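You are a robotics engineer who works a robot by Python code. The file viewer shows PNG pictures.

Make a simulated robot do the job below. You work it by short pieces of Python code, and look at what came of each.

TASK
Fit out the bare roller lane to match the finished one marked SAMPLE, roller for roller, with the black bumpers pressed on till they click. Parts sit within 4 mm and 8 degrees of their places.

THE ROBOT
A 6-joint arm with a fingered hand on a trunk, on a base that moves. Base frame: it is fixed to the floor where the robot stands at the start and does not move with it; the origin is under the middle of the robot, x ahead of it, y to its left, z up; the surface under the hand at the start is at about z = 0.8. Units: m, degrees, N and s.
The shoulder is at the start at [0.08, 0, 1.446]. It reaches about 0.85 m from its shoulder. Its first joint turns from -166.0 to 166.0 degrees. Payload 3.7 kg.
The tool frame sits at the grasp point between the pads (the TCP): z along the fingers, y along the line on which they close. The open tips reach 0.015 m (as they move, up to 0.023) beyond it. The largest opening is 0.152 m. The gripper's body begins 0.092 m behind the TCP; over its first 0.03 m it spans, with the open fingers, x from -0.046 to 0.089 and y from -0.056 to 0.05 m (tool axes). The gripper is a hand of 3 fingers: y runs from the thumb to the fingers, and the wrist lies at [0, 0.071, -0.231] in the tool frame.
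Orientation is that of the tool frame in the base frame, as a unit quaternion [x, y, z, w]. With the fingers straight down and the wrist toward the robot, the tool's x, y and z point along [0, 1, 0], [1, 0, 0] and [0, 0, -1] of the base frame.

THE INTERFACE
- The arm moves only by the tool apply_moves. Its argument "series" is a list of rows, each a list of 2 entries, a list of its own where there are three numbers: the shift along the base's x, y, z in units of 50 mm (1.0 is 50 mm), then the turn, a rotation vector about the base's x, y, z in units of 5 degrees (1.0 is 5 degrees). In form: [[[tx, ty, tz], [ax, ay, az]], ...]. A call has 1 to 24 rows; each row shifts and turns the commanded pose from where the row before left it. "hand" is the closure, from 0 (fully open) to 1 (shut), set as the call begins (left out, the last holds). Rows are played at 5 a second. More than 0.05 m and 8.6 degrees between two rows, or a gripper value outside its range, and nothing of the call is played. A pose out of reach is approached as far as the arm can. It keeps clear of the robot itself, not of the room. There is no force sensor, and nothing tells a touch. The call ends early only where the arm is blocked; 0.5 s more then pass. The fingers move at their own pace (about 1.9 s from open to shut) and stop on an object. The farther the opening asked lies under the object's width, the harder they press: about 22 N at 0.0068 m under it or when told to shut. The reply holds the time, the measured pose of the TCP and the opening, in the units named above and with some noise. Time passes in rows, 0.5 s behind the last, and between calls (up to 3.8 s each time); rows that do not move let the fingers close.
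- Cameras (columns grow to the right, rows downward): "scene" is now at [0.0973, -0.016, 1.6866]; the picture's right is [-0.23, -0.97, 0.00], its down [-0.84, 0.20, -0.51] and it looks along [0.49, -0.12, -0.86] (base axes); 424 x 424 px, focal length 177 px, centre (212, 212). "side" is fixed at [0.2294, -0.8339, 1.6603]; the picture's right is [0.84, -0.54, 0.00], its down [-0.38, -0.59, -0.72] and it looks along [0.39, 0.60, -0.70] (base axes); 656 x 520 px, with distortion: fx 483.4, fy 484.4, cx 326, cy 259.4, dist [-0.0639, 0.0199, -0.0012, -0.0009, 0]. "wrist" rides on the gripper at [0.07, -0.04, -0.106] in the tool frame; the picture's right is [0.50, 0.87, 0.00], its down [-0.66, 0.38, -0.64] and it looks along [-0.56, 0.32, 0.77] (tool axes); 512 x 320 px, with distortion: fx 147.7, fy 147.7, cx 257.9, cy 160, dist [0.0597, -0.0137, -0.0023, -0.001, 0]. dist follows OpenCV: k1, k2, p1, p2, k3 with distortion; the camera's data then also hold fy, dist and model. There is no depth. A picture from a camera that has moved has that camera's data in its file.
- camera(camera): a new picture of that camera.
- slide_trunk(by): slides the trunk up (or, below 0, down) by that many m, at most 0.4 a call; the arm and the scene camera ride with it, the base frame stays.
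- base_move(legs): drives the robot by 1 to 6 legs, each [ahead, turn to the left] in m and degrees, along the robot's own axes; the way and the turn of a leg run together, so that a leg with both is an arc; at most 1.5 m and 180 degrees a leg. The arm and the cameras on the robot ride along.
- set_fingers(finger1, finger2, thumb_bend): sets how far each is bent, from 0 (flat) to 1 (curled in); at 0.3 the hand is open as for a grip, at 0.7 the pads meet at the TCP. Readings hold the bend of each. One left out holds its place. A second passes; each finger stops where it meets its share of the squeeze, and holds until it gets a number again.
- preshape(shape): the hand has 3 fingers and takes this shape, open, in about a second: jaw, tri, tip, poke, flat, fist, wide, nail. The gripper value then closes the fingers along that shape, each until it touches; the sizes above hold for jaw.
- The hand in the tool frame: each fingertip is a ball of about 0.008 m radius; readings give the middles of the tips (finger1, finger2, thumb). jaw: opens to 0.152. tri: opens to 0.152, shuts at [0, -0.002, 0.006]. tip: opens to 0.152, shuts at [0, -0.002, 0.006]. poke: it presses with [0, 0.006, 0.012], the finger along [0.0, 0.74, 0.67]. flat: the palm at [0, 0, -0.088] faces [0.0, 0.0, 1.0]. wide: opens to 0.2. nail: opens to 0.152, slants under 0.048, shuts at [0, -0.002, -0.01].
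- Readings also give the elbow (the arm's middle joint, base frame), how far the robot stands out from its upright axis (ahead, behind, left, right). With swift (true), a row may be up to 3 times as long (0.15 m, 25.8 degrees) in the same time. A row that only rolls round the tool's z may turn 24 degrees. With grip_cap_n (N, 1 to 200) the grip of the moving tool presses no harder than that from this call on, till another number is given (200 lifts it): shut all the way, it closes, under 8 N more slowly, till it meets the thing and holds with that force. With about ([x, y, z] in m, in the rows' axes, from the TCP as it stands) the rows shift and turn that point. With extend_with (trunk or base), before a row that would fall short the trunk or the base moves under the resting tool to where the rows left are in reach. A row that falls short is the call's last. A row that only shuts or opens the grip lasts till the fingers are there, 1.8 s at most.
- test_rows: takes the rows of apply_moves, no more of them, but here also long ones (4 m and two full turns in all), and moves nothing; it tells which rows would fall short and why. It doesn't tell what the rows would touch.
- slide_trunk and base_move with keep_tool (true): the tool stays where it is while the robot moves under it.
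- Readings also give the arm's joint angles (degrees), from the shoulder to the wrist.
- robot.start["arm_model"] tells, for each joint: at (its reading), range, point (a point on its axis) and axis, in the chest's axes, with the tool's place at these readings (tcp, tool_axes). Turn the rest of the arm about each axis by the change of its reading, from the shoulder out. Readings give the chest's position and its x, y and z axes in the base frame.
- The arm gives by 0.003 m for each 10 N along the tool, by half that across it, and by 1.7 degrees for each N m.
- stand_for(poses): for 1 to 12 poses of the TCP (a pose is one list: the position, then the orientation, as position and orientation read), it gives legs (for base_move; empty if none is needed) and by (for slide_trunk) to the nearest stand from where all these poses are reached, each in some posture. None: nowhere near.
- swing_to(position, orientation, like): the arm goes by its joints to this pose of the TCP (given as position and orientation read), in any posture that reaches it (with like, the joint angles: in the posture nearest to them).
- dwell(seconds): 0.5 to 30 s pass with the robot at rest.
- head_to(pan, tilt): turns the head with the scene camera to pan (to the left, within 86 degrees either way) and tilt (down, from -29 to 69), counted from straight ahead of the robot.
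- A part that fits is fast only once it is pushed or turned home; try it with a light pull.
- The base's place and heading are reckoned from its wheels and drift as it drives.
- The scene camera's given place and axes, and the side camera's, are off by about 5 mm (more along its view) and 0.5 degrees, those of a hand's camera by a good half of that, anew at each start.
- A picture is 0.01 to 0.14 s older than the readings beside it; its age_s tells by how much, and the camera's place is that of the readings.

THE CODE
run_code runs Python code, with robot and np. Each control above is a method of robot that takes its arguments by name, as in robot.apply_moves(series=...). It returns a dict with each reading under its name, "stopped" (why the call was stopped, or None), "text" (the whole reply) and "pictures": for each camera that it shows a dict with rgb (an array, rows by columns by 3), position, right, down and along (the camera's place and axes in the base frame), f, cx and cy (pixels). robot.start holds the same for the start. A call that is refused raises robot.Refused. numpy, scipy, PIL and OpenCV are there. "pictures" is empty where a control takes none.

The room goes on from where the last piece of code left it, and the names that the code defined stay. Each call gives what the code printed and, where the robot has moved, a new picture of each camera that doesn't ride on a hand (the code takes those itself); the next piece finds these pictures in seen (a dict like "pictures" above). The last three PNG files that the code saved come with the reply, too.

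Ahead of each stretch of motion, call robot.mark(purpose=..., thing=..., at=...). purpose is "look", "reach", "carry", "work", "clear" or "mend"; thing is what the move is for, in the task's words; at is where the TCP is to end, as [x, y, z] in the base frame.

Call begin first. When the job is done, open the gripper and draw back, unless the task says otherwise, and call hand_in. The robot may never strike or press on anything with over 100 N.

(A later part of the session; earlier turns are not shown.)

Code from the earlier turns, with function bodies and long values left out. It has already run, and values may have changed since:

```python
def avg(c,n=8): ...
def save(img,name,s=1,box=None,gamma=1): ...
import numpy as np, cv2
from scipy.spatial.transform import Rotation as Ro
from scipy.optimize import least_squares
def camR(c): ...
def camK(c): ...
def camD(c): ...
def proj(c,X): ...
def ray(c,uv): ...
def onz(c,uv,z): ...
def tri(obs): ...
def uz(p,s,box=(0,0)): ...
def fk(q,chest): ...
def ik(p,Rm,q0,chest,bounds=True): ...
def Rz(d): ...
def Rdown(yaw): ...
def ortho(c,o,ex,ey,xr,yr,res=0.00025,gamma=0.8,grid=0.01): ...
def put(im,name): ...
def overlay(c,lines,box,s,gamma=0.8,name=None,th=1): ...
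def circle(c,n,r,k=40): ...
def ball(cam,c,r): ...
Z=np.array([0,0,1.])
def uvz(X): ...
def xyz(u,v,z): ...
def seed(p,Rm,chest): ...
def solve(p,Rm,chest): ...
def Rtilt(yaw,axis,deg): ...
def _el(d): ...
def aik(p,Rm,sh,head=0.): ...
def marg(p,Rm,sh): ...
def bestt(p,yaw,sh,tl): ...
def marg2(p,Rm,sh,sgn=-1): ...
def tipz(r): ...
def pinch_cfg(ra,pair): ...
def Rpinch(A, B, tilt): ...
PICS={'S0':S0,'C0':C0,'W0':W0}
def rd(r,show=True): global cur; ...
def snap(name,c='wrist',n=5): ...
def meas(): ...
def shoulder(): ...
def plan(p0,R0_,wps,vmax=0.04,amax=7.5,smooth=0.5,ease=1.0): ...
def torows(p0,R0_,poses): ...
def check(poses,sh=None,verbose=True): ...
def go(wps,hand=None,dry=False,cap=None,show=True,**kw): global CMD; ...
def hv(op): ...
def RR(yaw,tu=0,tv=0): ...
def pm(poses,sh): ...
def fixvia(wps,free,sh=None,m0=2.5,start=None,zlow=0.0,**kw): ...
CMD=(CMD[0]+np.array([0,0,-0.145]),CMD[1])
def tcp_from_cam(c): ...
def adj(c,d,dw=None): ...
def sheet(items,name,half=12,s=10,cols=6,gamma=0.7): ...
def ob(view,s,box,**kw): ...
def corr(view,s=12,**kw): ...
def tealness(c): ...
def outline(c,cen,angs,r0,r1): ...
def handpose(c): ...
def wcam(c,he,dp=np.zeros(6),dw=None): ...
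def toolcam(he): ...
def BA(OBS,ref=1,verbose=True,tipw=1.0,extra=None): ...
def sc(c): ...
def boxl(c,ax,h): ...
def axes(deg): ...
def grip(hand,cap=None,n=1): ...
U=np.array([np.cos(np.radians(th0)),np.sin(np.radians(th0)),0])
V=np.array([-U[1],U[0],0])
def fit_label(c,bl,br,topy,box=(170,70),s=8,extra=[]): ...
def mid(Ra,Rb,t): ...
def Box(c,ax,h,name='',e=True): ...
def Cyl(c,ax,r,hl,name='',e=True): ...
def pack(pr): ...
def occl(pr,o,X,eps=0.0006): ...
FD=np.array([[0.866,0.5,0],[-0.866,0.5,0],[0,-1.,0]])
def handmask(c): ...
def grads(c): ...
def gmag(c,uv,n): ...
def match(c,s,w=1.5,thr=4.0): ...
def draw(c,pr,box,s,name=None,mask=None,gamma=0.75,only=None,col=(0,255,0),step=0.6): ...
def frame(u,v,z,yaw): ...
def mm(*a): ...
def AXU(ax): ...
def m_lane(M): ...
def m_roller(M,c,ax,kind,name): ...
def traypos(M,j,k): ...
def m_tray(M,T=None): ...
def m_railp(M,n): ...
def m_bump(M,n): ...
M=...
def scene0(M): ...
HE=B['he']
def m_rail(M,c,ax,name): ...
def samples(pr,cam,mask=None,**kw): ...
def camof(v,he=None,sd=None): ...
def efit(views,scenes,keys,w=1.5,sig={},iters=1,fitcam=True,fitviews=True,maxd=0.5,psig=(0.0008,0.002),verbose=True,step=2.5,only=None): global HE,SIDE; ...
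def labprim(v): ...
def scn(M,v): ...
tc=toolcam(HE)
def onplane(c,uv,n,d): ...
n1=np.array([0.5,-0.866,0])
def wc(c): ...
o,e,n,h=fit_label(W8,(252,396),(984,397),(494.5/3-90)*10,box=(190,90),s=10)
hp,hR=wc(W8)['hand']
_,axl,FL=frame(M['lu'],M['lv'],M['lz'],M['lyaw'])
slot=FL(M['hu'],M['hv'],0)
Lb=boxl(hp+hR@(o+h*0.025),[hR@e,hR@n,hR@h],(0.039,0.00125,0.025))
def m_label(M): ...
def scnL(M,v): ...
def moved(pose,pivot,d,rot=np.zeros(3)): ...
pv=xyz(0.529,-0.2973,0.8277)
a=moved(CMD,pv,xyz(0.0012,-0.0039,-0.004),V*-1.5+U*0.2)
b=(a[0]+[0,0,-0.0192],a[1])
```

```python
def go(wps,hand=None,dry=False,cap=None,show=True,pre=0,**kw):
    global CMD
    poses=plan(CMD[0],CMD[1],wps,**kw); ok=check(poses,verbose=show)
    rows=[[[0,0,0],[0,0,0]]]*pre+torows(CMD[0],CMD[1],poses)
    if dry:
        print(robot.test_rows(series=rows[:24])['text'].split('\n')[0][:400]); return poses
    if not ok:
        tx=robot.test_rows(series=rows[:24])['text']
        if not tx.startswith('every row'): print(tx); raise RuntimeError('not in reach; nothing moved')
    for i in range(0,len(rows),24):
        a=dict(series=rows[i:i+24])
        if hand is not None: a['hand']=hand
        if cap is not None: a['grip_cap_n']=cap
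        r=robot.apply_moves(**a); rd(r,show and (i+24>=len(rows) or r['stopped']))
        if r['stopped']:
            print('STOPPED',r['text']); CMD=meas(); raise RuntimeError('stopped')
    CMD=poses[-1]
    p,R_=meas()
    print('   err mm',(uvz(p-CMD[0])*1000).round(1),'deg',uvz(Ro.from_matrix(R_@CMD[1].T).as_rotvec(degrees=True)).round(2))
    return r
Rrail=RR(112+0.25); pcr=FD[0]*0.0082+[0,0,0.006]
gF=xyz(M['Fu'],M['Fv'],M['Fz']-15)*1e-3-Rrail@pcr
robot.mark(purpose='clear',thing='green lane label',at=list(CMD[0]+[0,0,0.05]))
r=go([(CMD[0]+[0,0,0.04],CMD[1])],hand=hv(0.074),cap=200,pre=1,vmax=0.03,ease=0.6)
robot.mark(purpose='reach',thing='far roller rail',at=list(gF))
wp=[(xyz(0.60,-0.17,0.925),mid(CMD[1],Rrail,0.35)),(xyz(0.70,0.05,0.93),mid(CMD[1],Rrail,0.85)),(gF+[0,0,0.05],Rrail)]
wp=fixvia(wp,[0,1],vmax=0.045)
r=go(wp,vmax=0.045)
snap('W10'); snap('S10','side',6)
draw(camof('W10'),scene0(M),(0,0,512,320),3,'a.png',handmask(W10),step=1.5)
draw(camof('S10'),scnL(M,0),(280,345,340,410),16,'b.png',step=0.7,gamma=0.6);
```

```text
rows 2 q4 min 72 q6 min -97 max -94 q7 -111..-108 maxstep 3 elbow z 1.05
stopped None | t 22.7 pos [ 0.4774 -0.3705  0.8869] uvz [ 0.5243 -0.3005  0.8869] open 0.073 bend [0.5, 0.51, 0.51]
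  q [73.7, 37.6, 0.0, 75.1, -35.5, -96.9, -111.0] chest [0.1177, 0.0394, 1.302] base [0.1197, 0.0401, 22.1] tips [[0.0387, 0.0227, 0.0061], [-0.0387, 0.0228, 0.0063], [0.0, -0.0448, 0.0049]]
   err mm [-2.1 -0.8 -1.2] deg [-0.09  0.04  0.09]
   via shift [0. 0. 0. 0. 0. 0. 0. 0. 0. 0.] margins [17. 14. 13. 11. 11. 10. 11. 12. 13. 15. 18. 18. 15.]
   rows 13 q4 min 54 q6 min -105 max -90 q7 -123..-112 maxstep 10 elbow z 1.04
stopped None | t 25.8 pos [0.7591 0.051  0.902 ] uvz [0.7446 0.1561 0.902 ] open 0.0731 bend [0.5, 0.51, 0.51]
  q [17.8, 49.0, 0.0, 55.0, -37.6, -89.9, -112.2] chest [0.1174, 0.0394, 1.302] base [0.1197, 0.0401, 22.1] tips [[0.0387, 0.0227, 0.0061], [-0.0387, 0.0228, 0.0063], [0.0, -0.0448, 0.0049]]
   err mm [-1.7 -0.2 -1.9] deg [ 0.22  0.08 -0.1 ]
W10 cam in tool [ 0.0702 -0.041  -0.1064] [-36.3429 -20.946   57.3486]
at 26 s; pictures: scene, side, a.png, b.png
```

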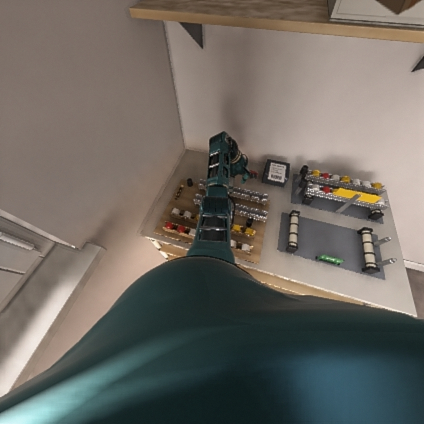

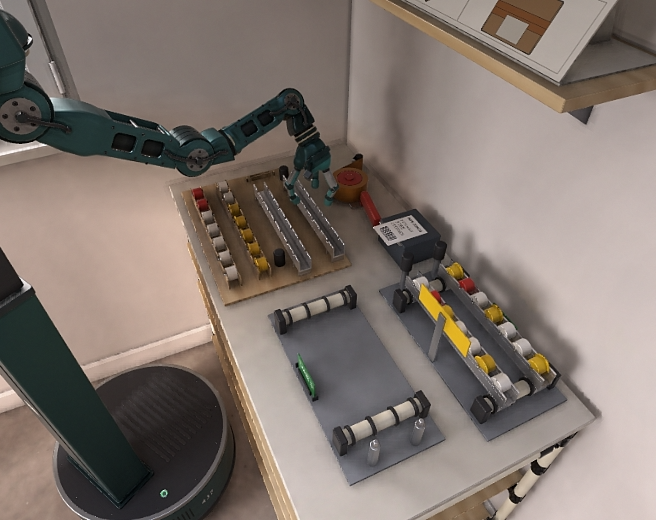

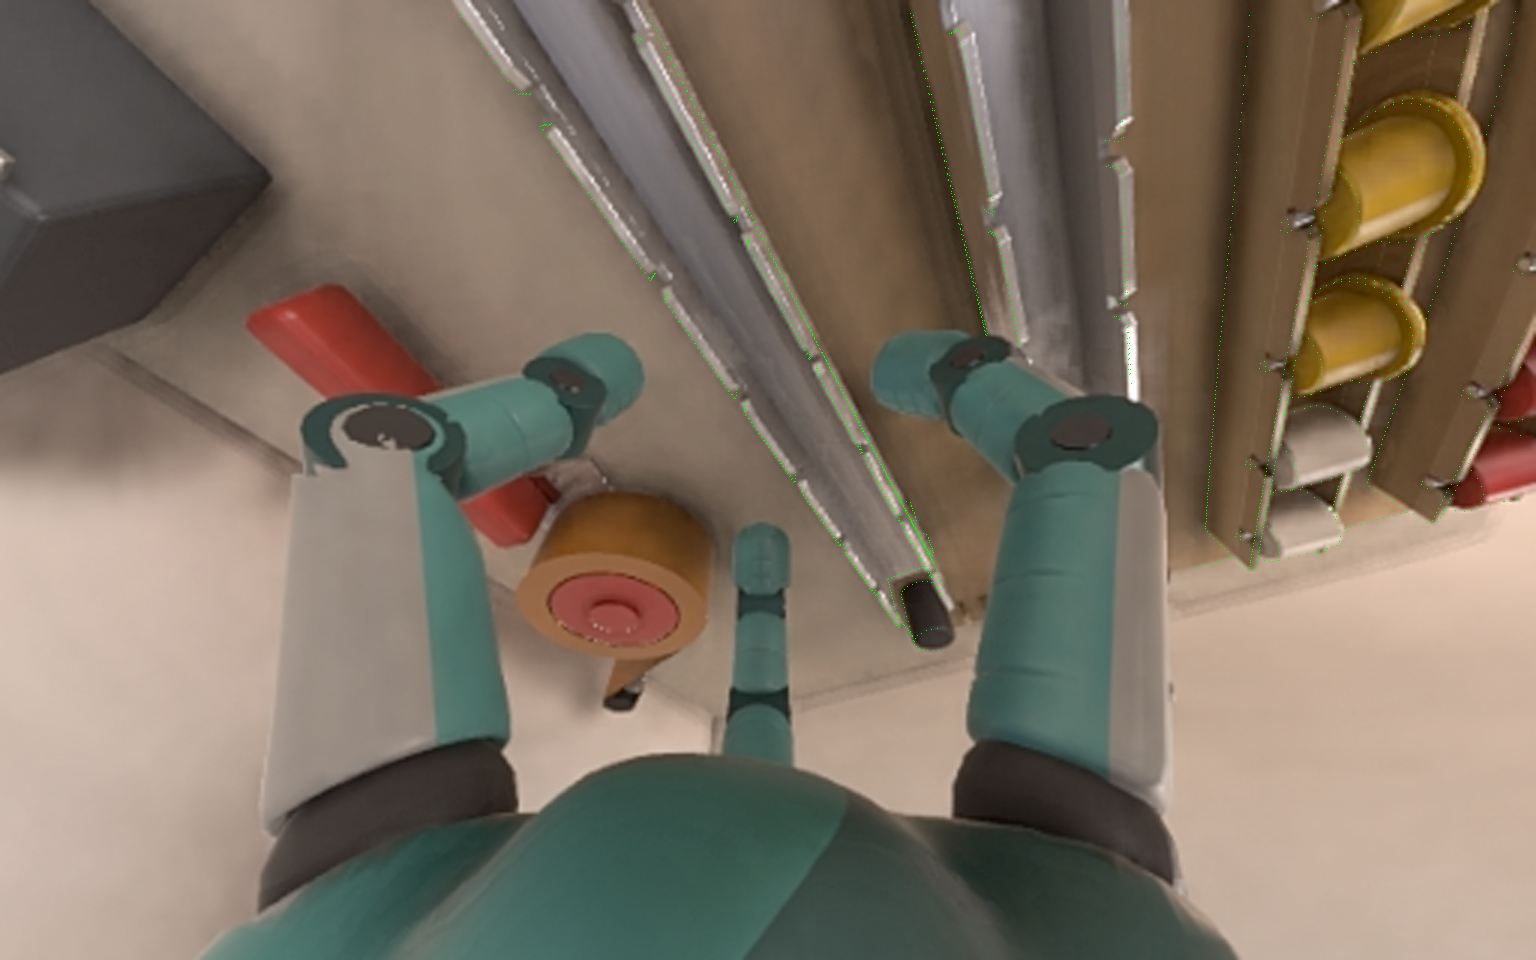

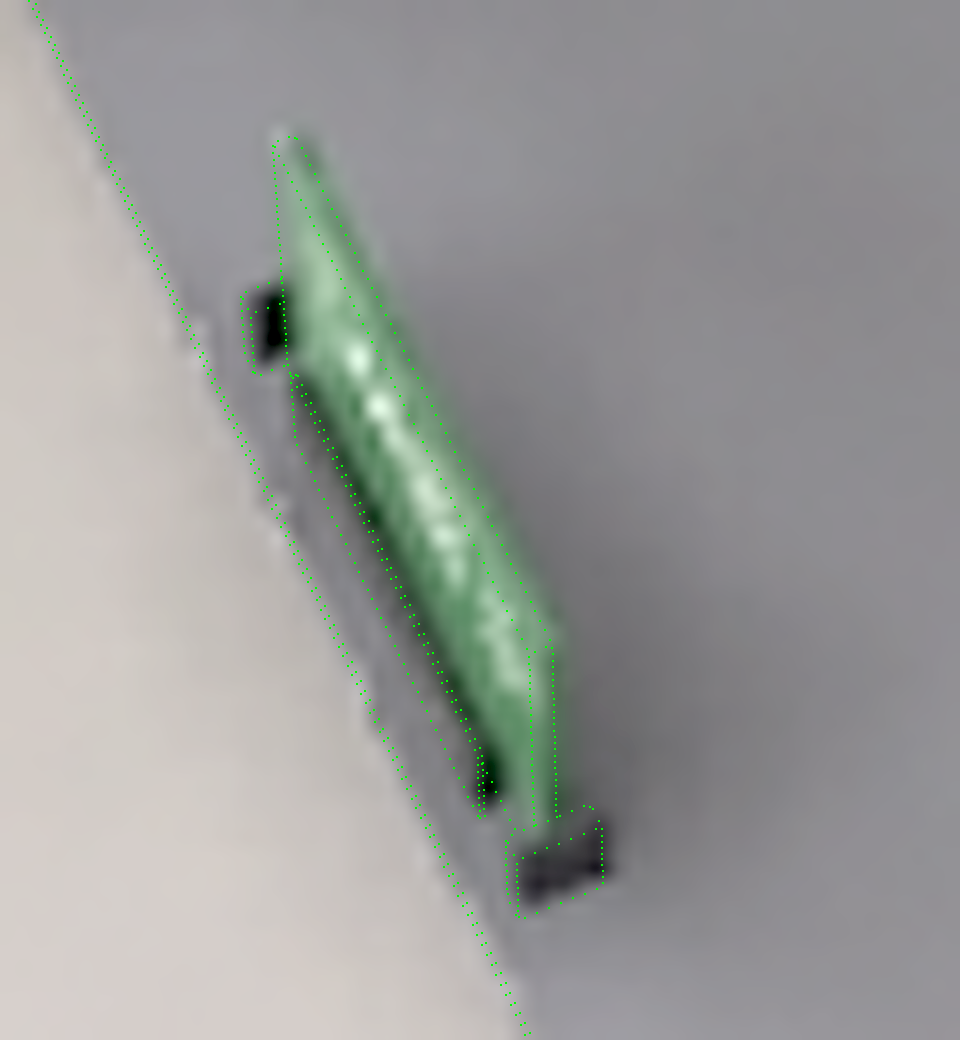

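```python
M.update(qt=1.5,qu=15,rr=17,rt=2.5,ht=1.2,hg=3.4,qnd=10)
keys=[k for k in M if k[0]!='L' and k not in('qt','ht','hg','qnd','hsw','hst','hsh')]
SG={k:0.3 for k in keys if 'yaw' in k}|{k:0.3 for k in ['twt','ft','ar','rt','qnw','rr']}
def scn(M,v): return scene0(M)+(labprim(v) if v!='W10' else [])
views=['W1','W2','W3','W4','W6','W7','W8','W10','S1']
for w in (1.5,1.2,1.0): efit(views,scn,keys,w=w,sig=SG,verbose=(w==1.0))
save(W10['rgb'],'a.png',10,(290,0,400,130),0.7)
draw(camof('W10'),scene0(M),(400,20,512,170),8,'b.png',step=1.0)
draw(camof('W8'),scene0(M),(330,130,512,250),8,'c.png',step=1.0);
```

```text
lu=619.0(0.7) lv=-300.5(0.7) lz=803.7(1.0) lyaw=0.19 pv0=-220.8(0.5) pv1=199.3(0.6) phw=99.5(0.3) tdv=150.2(0.3) tz=30.7(0.4) tr=13.9(0.2) su=86.0(0.3) st=7.0(0.2) sw=16.8(0.3) sh=47.8(0.4) ru=44.9(0.3) rg=21.6(0.2) rr=18.0(0.2) rt=2.9(0.2) pu=44.8(0.3) pv=-200.1(0.5) ph=68.6(0.5) pr=8.9(0.2) nh=82.7(0.7) nr=4.9(0.3) hu=-89.1(0.3) hv=-0.8(0.3) hh=16.1(0.7) hl=29.9(0.4) hs=42.9(0.3) tu=477.3(0.4) tv=205.7(0.4) tzz=807.6(0.9) tyaw=-0.32 trow=74.8(0.1) tp=57.9(0.1) taz=25.3(0.3) bu0=-38.4(0.2) bu1=288.9(0.6) bv0=-240.9(0.6) bv1=238.6(0.4) bt=7.9(0.4) twu=14.9(0.0) twt=1.4(0.0) twl=198.9(0.4) twh=32.7(0.2) R=16.6(0.1) Rw=11.8(0.1) ar=2.0(0.2) al=18.0(0.2) fR=20.8(0.2) ft=1.3(0.1) qh=34.6(0.3) qu=14.9(0.1) ql=172.1(0.3) qp=45.9(0.2) qnw=3.2(0.2) qsv=149.4(0.5) qsg=16.5(0.4) qsh=20.0(0.8) qsw=16.7(0.5) Nu=644.1(0.5) Nv=144.7(0.5) Nz=862.0(0.8) Nyaw=-0.37 Fu=736.9(0.5) Fv=155.5(0.5) Fz=862.4(0.9) Fyaw=0.13 Br=13.8(0.1) Bh=37.2(0.6) bLu=743.0(0.6) bLv=381.6(0.6) bLz=845.2(1.0) bRu=602.0(0.9) bRv=41.7(1.7) bRz=844.4(1.4)
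HE [ 4.53 -0.4   2.99  0.06  0.27  0.01] SIDE [ 7.45  0.83  0.76  0.18 -0.3  -0.33]
  W1 1725 med 0.23 [-0.1  0.6 -0.9] [-0.1   0.05  0.04]
  W2 310 med 0.20 [-0.1 -0.1  0.6] [-0.01  0.03 -0.03]
  W3 393 med 0.15 [-0.   0.3 -0.5] [ 0.02 -0.02 -0.03]
  W4 319 med 0.14 [-0.3 -0.7  0.3] [-0.    0.05 -0.05]
  W6 419 med 0.13 [ 0.3 -0.8  0.2] [ 0.01 -0.03  0.05]
  W7 910 med 0.30 [ 0.4 -0.2  0.4] [ 0.02 -0.01 -0.03]
  W8 822 med 0.26 [-0.2  0.2 -0.2] [-0.07 -0.    0.05]
  W10 1269 med 0.19 [-0.   0.7  0.2] [ 0.02 -0.02 -0.07]
  S1 3087 med 0.27 [0. 0. 0.] [0. 0. 0.]
at 26 s; pictures: a.png, b.png, c.png
```

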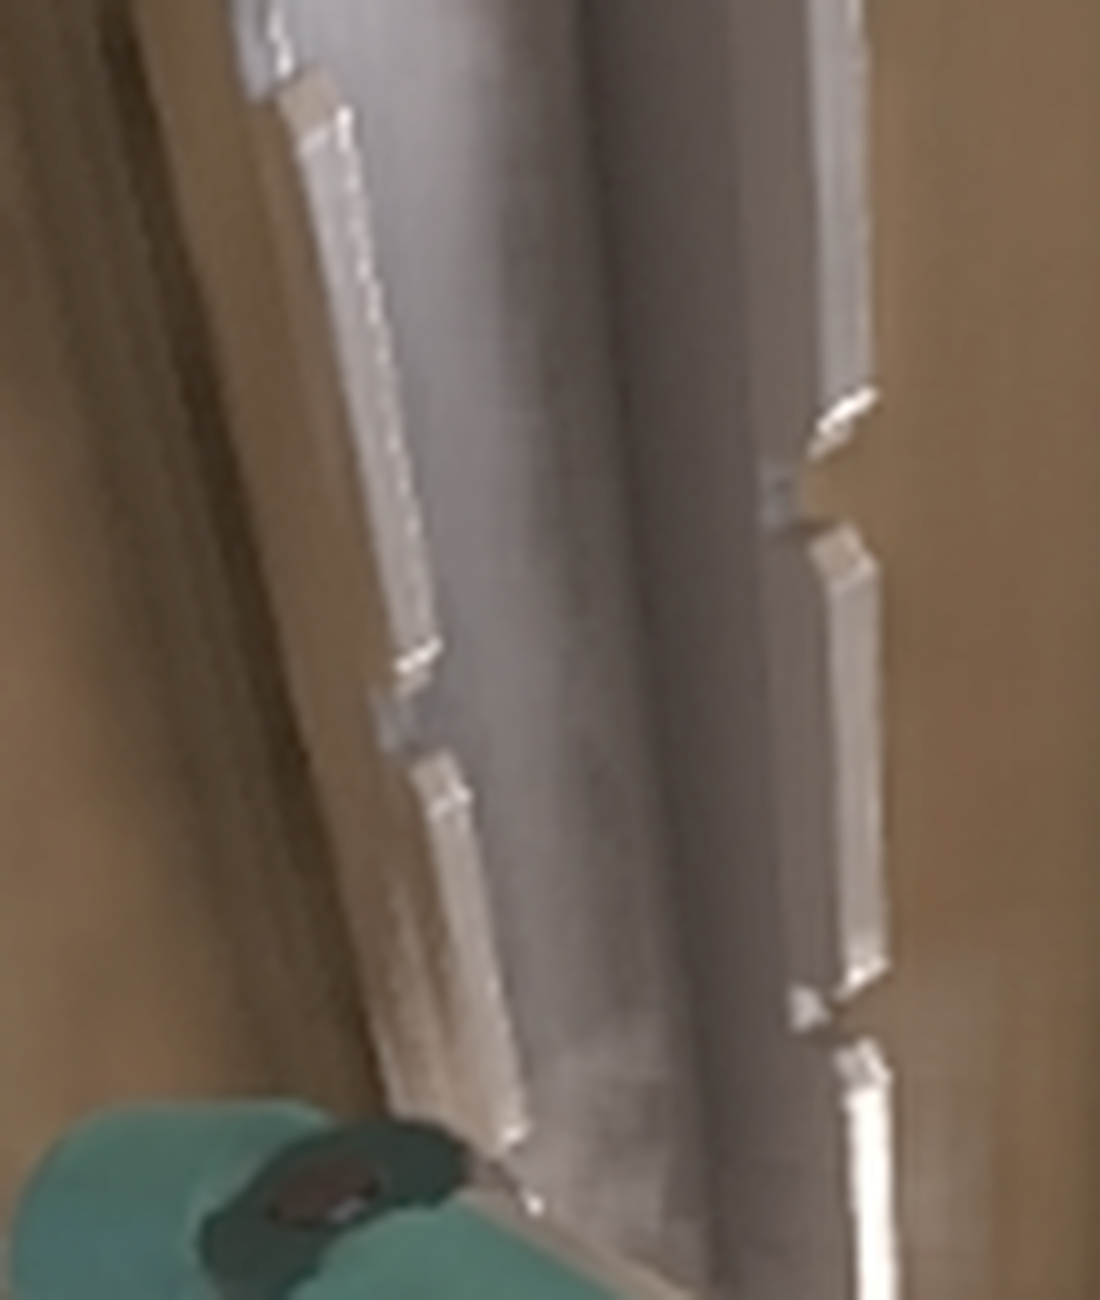

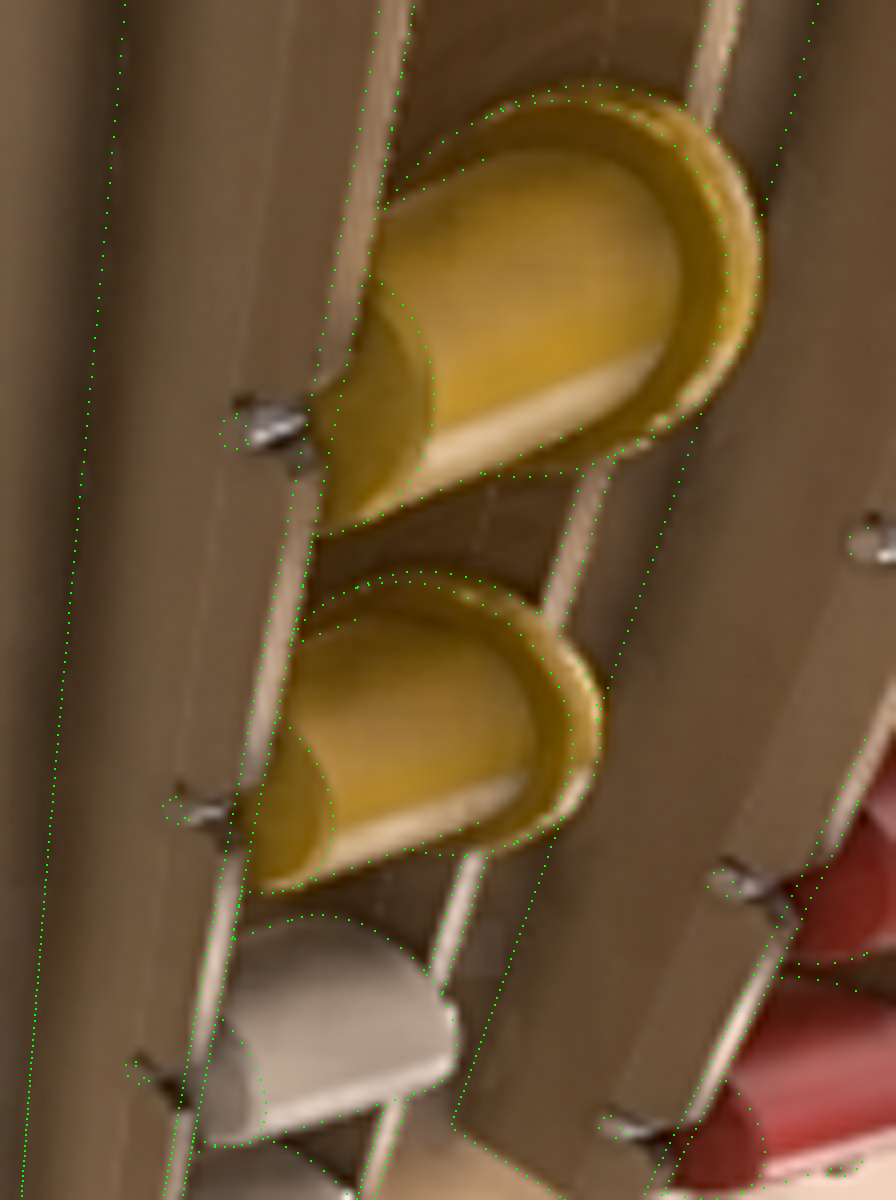

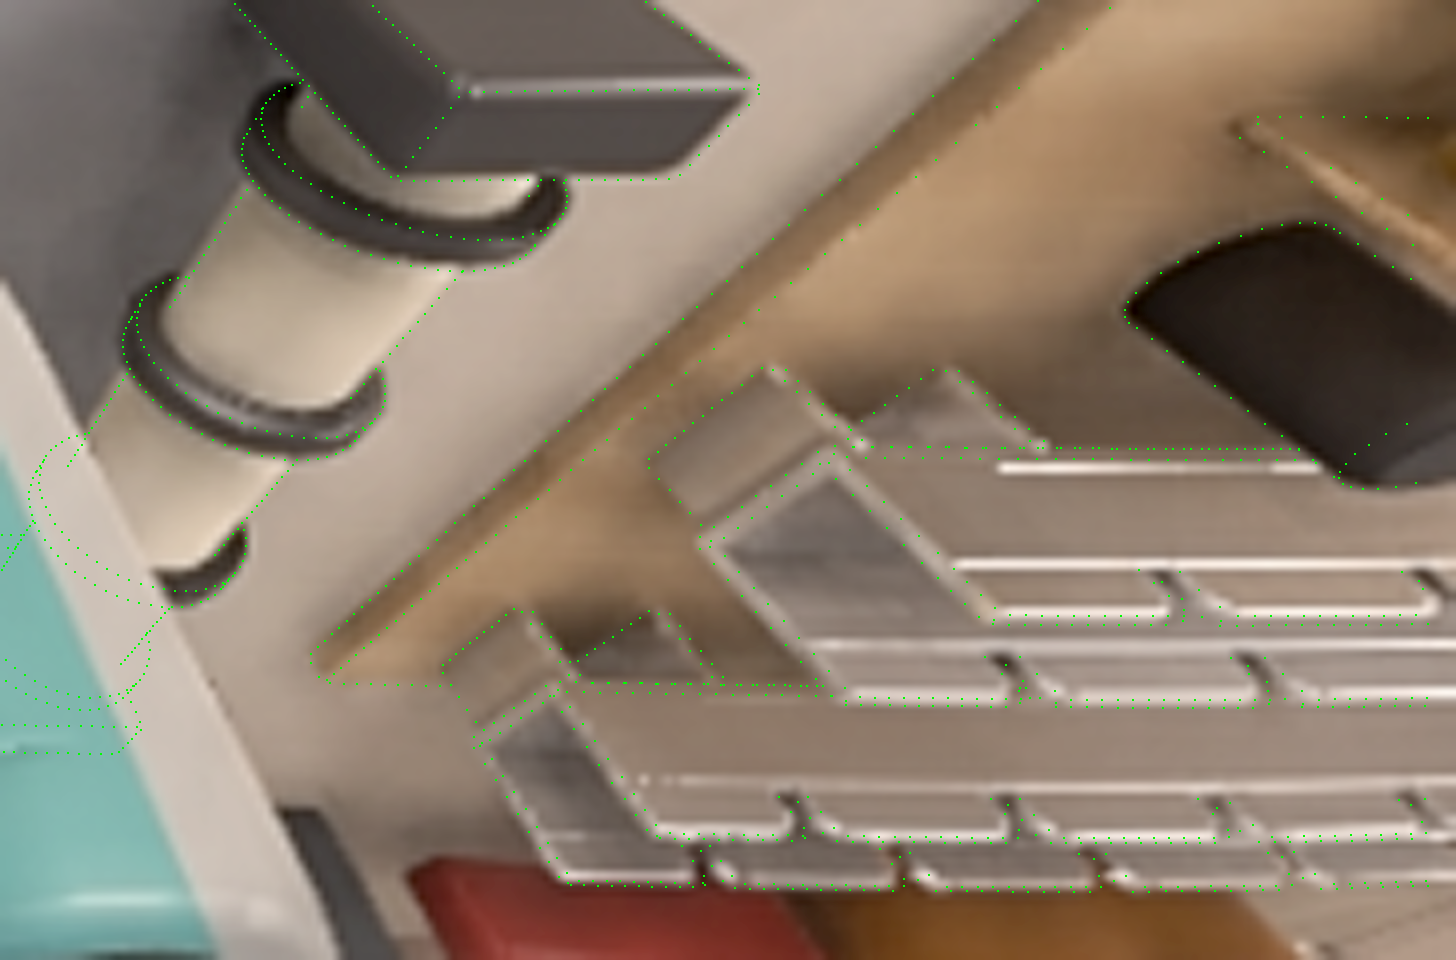

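```python
def offs(v):
    "true hand pose (by vision) minus commanded, at the picture just taken"
    hp,hR=camof(v)['hand']; d=hp-CMD[0]; Rr=hR@CMD[1].T
    print('   true-cmd',(uvz(d)*1e3).round(1),uvz(Ro.from_matrix(Rr).as_rotvec(degrees=True)).round(2)); return d,Rr
def comp(pose,off): return (pose[0]-off[0],off[1].T@pose[1])
off=offs('W10')
Rrail=RR(112+M['Fyaw']); gF=xyz(M['Fu'],M['Fv'],M['Fz']-15)*1e-3-Rrail@pcr
g=comp((gF,Rrail),off)
r=go([g],vmax=0.02)
r=grip(hv(0.040))
snap('W11'); snap('S11','side',4)
draw(camof('W11'),scene0(M),(60,0,460,260),3.6,'a.png',handmask(W11),step=1.0);
```

```text
true-cmd [-1.6  0.1 -1.4] [ 0.28  0.03 -0.11]
   rows 4 q4 min 44 q6 min -88 max -81 q7 -111..-105 maxstep 4 elbow z 1.11
stopped None | t 27.1 pos [0.7601 0.0497 0.8545] uvz [0.7458 0.155  0.8545] open 0.0731 bend [0.5, 0.51, 0.51]
  q [17.8, 48.7, 0.0, 45.2, -38.5, -81.8, -105.9] chest [0.1176, 0.0396, 1.302] base [0.1197, 0.0401, 22.1] tips [[0.0387, 0.0227, 0.0061], [-0.0387, 0.0228, 0.0063], [0.0, -0.0448, 0.0049]]
   err mm [-1.  -0.4 -0.3] deg [ 0.21 -0.12  0.02]
stopped None | t 28.4 pos [0.7602 0.0497 0.854 ] uvz [0.7459 0.155  0.854 ] open 0.0422 bend [0.57, 0.66, 0.61]
  q [17.8, 48.7, 0.0, 45.0, -38.5, -81.8, -105.8] chest [0.1177, 0.0396, 1.302] base [0.1197, 0.0401, 22.1] tips [[0.0301, 0.0173, 0.0057], [-0.0167, 0.0104, 0.0025], [-0.0001, -0.0202, 0.0024]]
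W11 cam in tool [ 0.0709 -0.0391 -0.1073] [-36.2205 -20.9235  57.533 ]
at 28 s; pictures: scene, side, a.png
```

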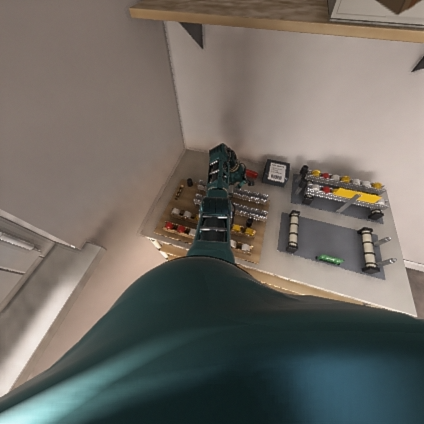

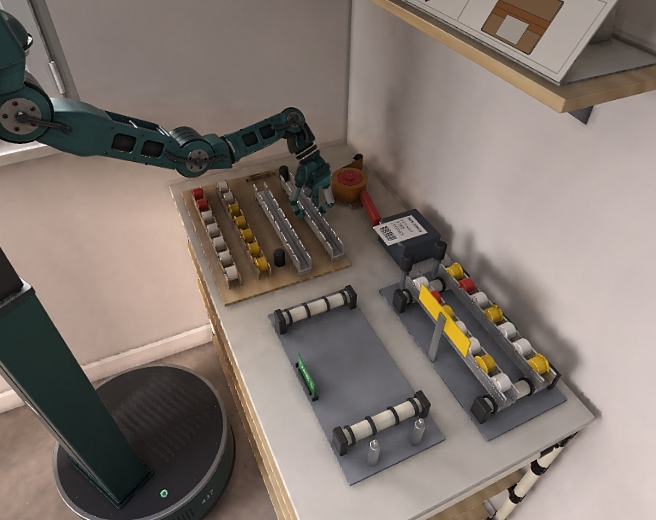

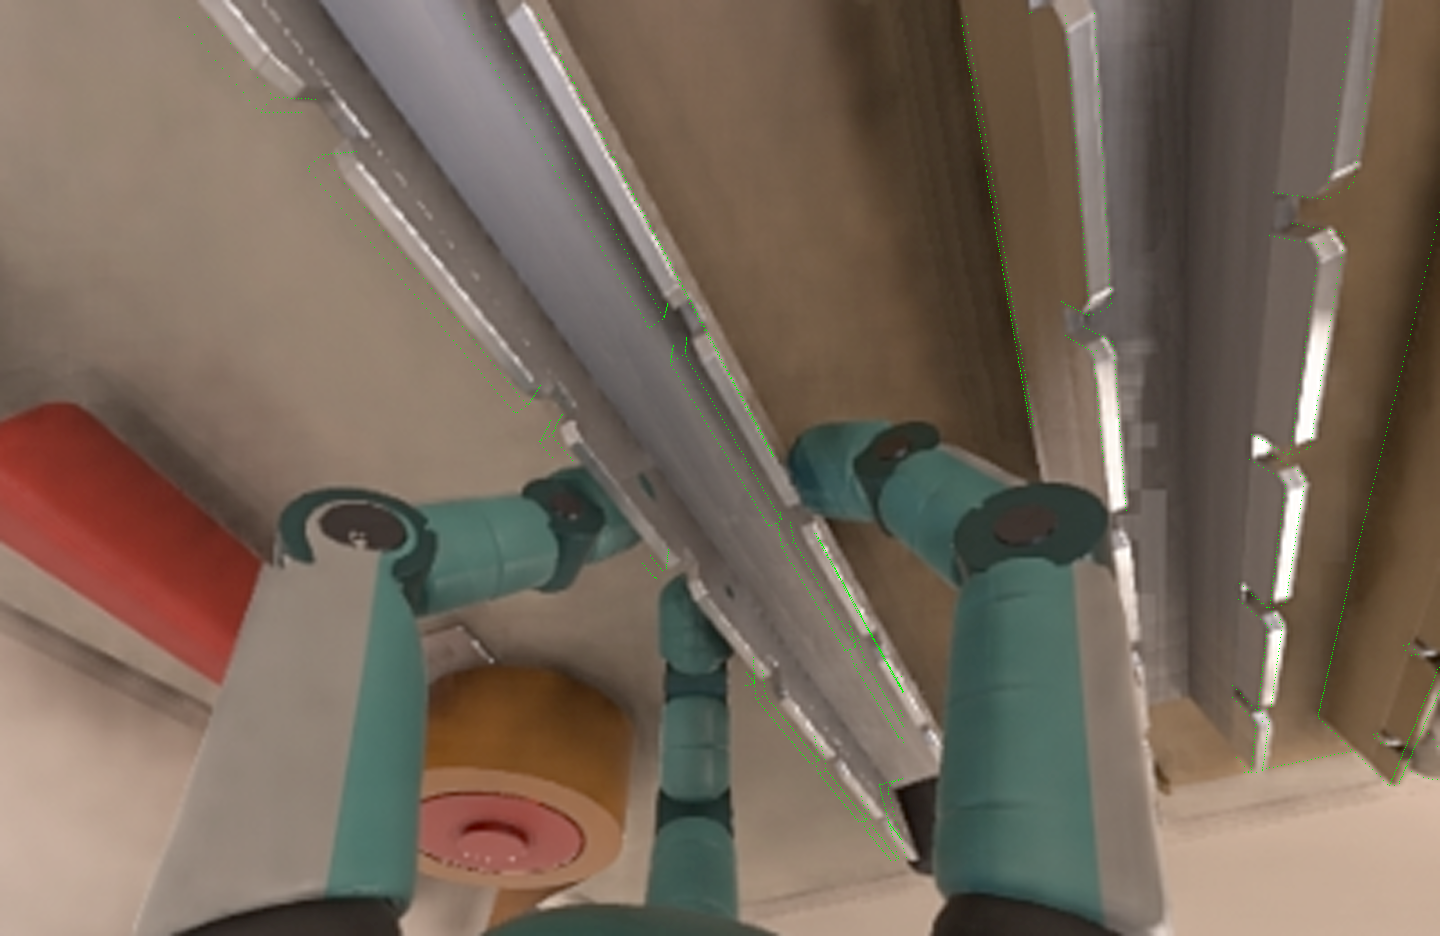

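```python
robot.mark(purpose='carry',thing='far roller rail',at=list(xyz(0.675,-0.3005,0.875)))
r=go([(CMD[0]+[0,0,0.068],CMD[1])],vmax=0.022)
snap('W12'); snap('S12','side',6)
lib9=r'''
def m_rail6(M,n='H'):
    Rr=Ro.from_rotvec(np.radians(U*M[n+'ru']+V*M[n+'rv']+Z*M[n+'yaw'])).as_matrix(); ax=axes(0)@Rr.T
    return m_rail(M,xyz(M[n+'u'],M[n+'v'],M[n+'z'])*1e-3,ax,n)
def coarse(views,scenes,keys,spans,only,n=600,rounds=4,seed=0):
    "random search on edge strength"
    rng=np.random.default_rng(seed); spans=np.array(spans,float); Sx={}
    for v in views:
        c=camof(v); grads(PICS[v]); c['G']=PICS[v]['G']; Sx[v]=(c,samples(scenes(M,v),c,handmask(PICS[v]),step=3.0,only=only))
    x0=np.array([M[k] for k in keys]); lin={}
    for v,(c,s) in Sx.items():
        D=[]
        for j,k in enumerate(keys):
            MM=dict(M); MM[k]+=0.1; Cc,A=pack(scenes(MM,v)); X=Cc[s['I']]+np.einsum('nij,nj->ni',A[s['I']],s['L'])
            D.append(np.nan_to_num(proj(c,X)-s['uv'])/0.1)
        lin[v]=np.array(D)
    def score(Dx):
        return sum(np.sqrt(np.minimum(gmag(c,s['uv'][None]+np.einsum('mk,knd->mnd',Dx,lin[v]),s['n']),30)).sum(1) for v,(c,s) in Sx.items())
    Dx=rng.uniform(-1,1,(n*3,len(keys)))*spans; Dx[0]=0; sc_=score(Dx)
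    for r_ in range(rounds):
        top=Dx[np.argsort(-sc_)[:20]]; Dx=np.r_[top,top[rng.integers(0,20,n)]+rng.normal(size=(n,len(keys)))*spans*0.22*0.6**r_]; sc_=score(Dx)
    b=Dx[sc_.argmax()]
    for k,a in zip(keys,x0+b): M[k]=float(a)
    return b
'''
open('lib9.py','w').write(lib9); exec(lib9)
HK=['Hu','Hv','Hz','Hru','Hrv','Hyaw']
M.update(Hu=M['Fu']-3.5,Hv=M['Fv'],Hz=M['Fz']+69,Hru=0,Hrv=0,Hyaw=0)
def scnH(M,v): return m_lane(M)+m_tray(M)+m_railp(M,'N')+m_bump(M,'bL')+m_bump(M,'bR')+m_rail6(M)
isH=lambda n:n[0]=='H'
print(coarse(['W12','S12'],scnH,HK,[3,3,4,1.5,4,1],isH))
for w in (1.5,1.2,1.0): efit(['W12','S12'],scnH,HK,w=w,fitcam=False,verbose=w==1)
draw(camof('W12'),scnH(M,0),(60,0,460,260),3.6,'a.png',handmask(W12),step=1.0)
draw(camof('S12'),scnH(M,0),(250,100,400,270),7,'b.png',step=0.7);
```

```text
rows 5 q4 min 46 q6 min -92 max -83 q7 -114..-107 maxstep 4 elbow z 1.10
stopped None | t 29.9 pos [0.7615 0.0489 0.921 ] uvz [0.7473 0.1544 0.921 ] open 0.0437 bend [0.57, 0.65, 0.6]
  q [17.8, 49.8, 0.0, 57.6, -38.1, -92.4, -114.3] chest [0.1194, 0.0414, 1.2996] base [0.1197, 0.0401, 22.1] tips [[0.0292, 0.0166, 0.006], [-0.0175, 0.0111, 0.003], [0.0001, -0.022, 0.0023]]
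   err mm [ 0.5 -1.  -1.8] deg [ 0.21 -0.12  0.02]
W12 cam in tool [ 0.0703 -0.0394 -0.1063] [-36.1953 -20.8824  57.4798]
[-1.9705  1.3    -6.4829 -0.811  -1.6418  0.1603]
Hu=731.3(0.2) Hv=157.3(0.4) Hz=921.7(0.6) Hru=-2.3(0.4) Hrv=-5.3(0.6) Hyaw=-0.36
  W12 1019 med 0.24 [-0.8  0.4 -0.2] [ 0.02 -0.05 -0.12]
  S12 2813 med 0.25 [0. 0. 0.] [0. 0. 0.]
at 30 s; pictures: scene, side, a.png, b.png
```

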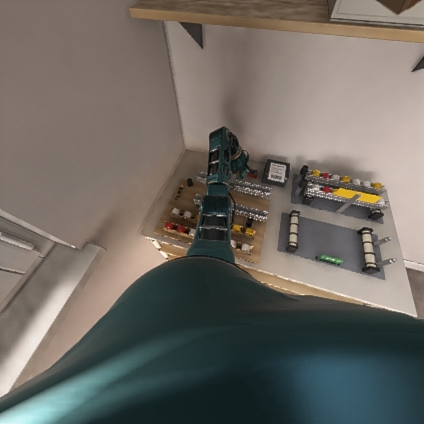

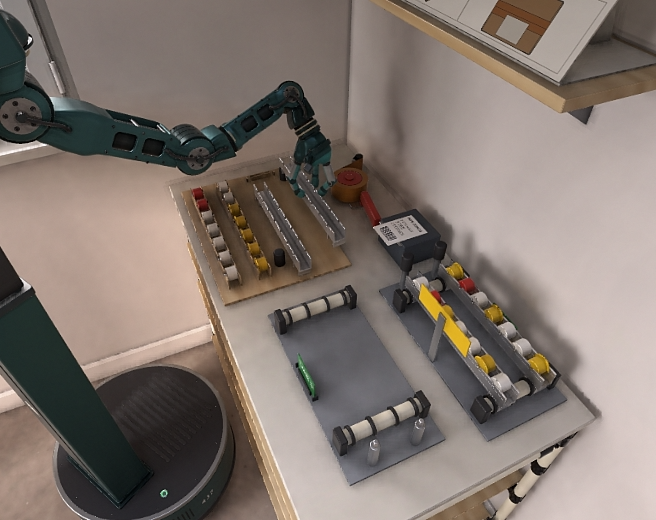

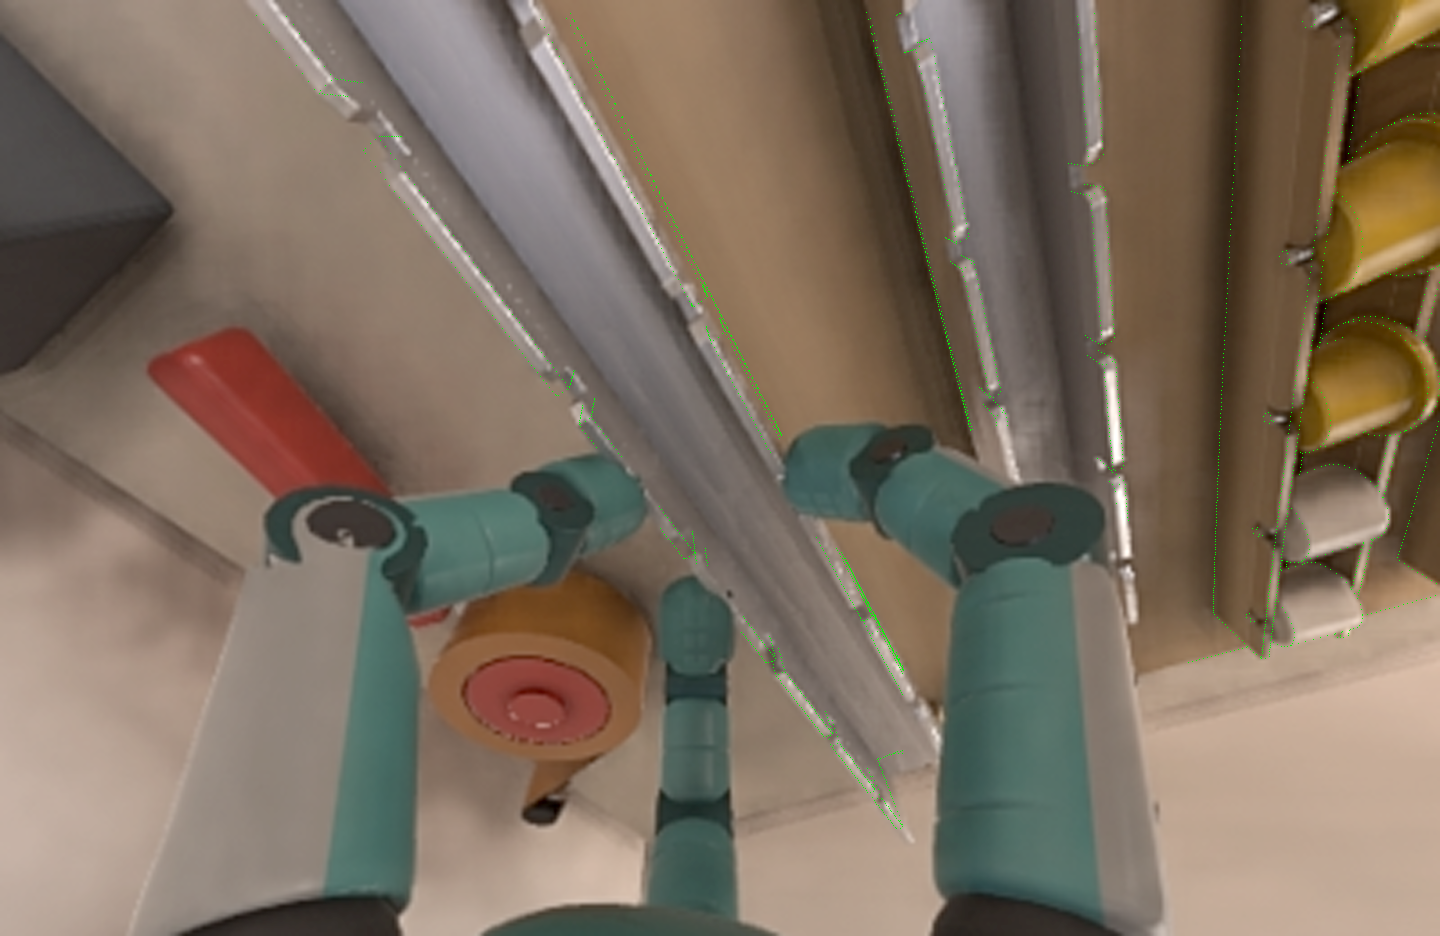

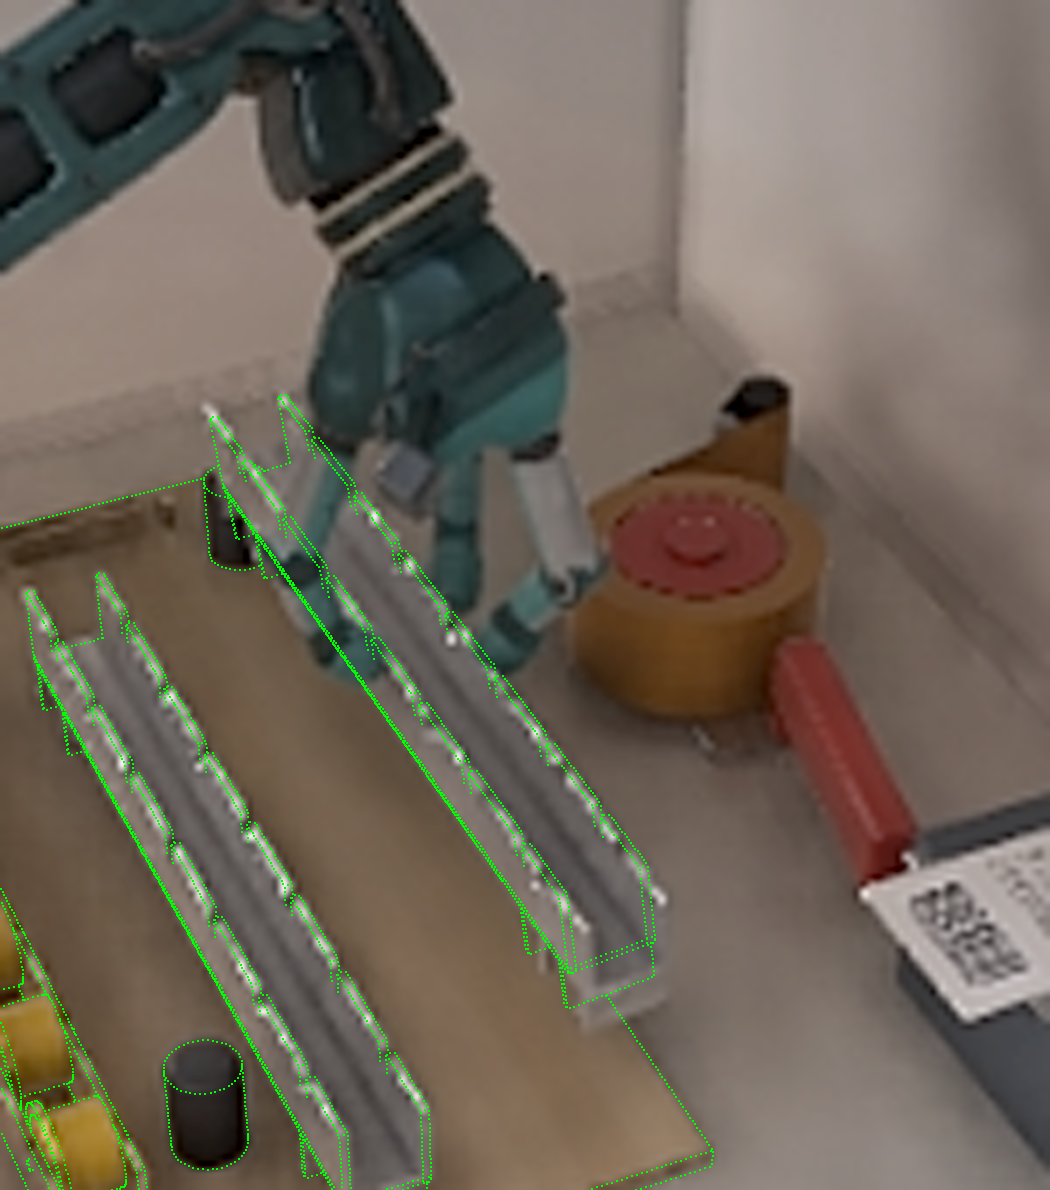

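```python
def railframe(n='H'):
    Rr=Ro.from_rotvec(np.radians(U*M[n+'ru']+V*M[n+'rv']+Z*M[n+'yaw'])).as_matrix(); return xyz(M[n+'u'],M[n+'v'],M[n+'z'])*1e-3,axes(0)@Rr.T
def fitpts(obs,n='H'):
    ks=[n+k for k in ('u','v','z','ru','rv','yaw')]; x0=np.array([M[k] for k in ks])
    def f(x):
        M.update(zip(ks,map(float,x))); c,ax=railframe(n)
        return np.r_[np.concatenate([proj(camof(v),c+np.array(l)*1e-3@ax)-p for v,l,p in obs]),(x-x0)/[10,10,10,3,3,3]]
    s=least_squares(f,x0); f(s.x); print(s.x.round(1),s.fun.round(1))
bx=(250,100)
fitpts([('S12',(-15,172,0),uz((208,408),7,bx)),('S12',(15,172,0),uz((283,398),7,bx)),('S12',(-15,-172,0),uz((583,928),7,bx)),('S12',(15,-172,0),uz((662,898),7,bx)),('W12',(15,172,0),uz((912,840),3.6,(60,0))),('W12',(15,-92-6,0),uz((330,88),3.6,(60,0)))])
for w in (1.5,1.2,1.0): efit(['W12','S12'],scnH,HK,w=w,fitcam=False,verbose=w==1)
draw(camof('W12'),scnH(M,0),(120,0,340,250),5,'a.png',handmask(W12),step=1.0)
draw(camof('S12'),scnH(M,0),(250,100,400,270),7,'b.png',step=1.5)
def tips_in_rail(v):
    hp,hR=camof(v)['hand']; c,ax=railframe(); print('tips in rail frame',np.array([ax@(hp+hR@np.array(t)-c)*1e3 for t in PICS[v]['tips']]).round(1).tolist())
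tips_in_rail('W12')
```

```text
[733.5 157.1 915.4   1.4  -5.1   1.2] [-0.4  0.1 -1.4 -1.8 -0.2  0.1 -0.2 -0.  -0.8 -0.7 -0.1 -0.   0.2 -0.  -0.6  1.2  0.1  0.5]
Hu=733.9(0.2) Hv=156.3(0.4) Hz=915.9(0.6) Hru=1.5(0.4) Hrv=-4.9(0.3) Hyaw=1.20
  W12 1163 med 0.21 [-0.7  0.4 -0.1] [-0.01 -0.06 -0.11]
  S12 2837 med 0.25 [0. 0. 0.] [0. 0. 0.]
tips in rail frame [[-21.3, -1.3, 0.9], [22.4, 16.5, -0.2], [23.1, -20.9, 1.4]]
at 30 s; pictures: a.png, b.png
```

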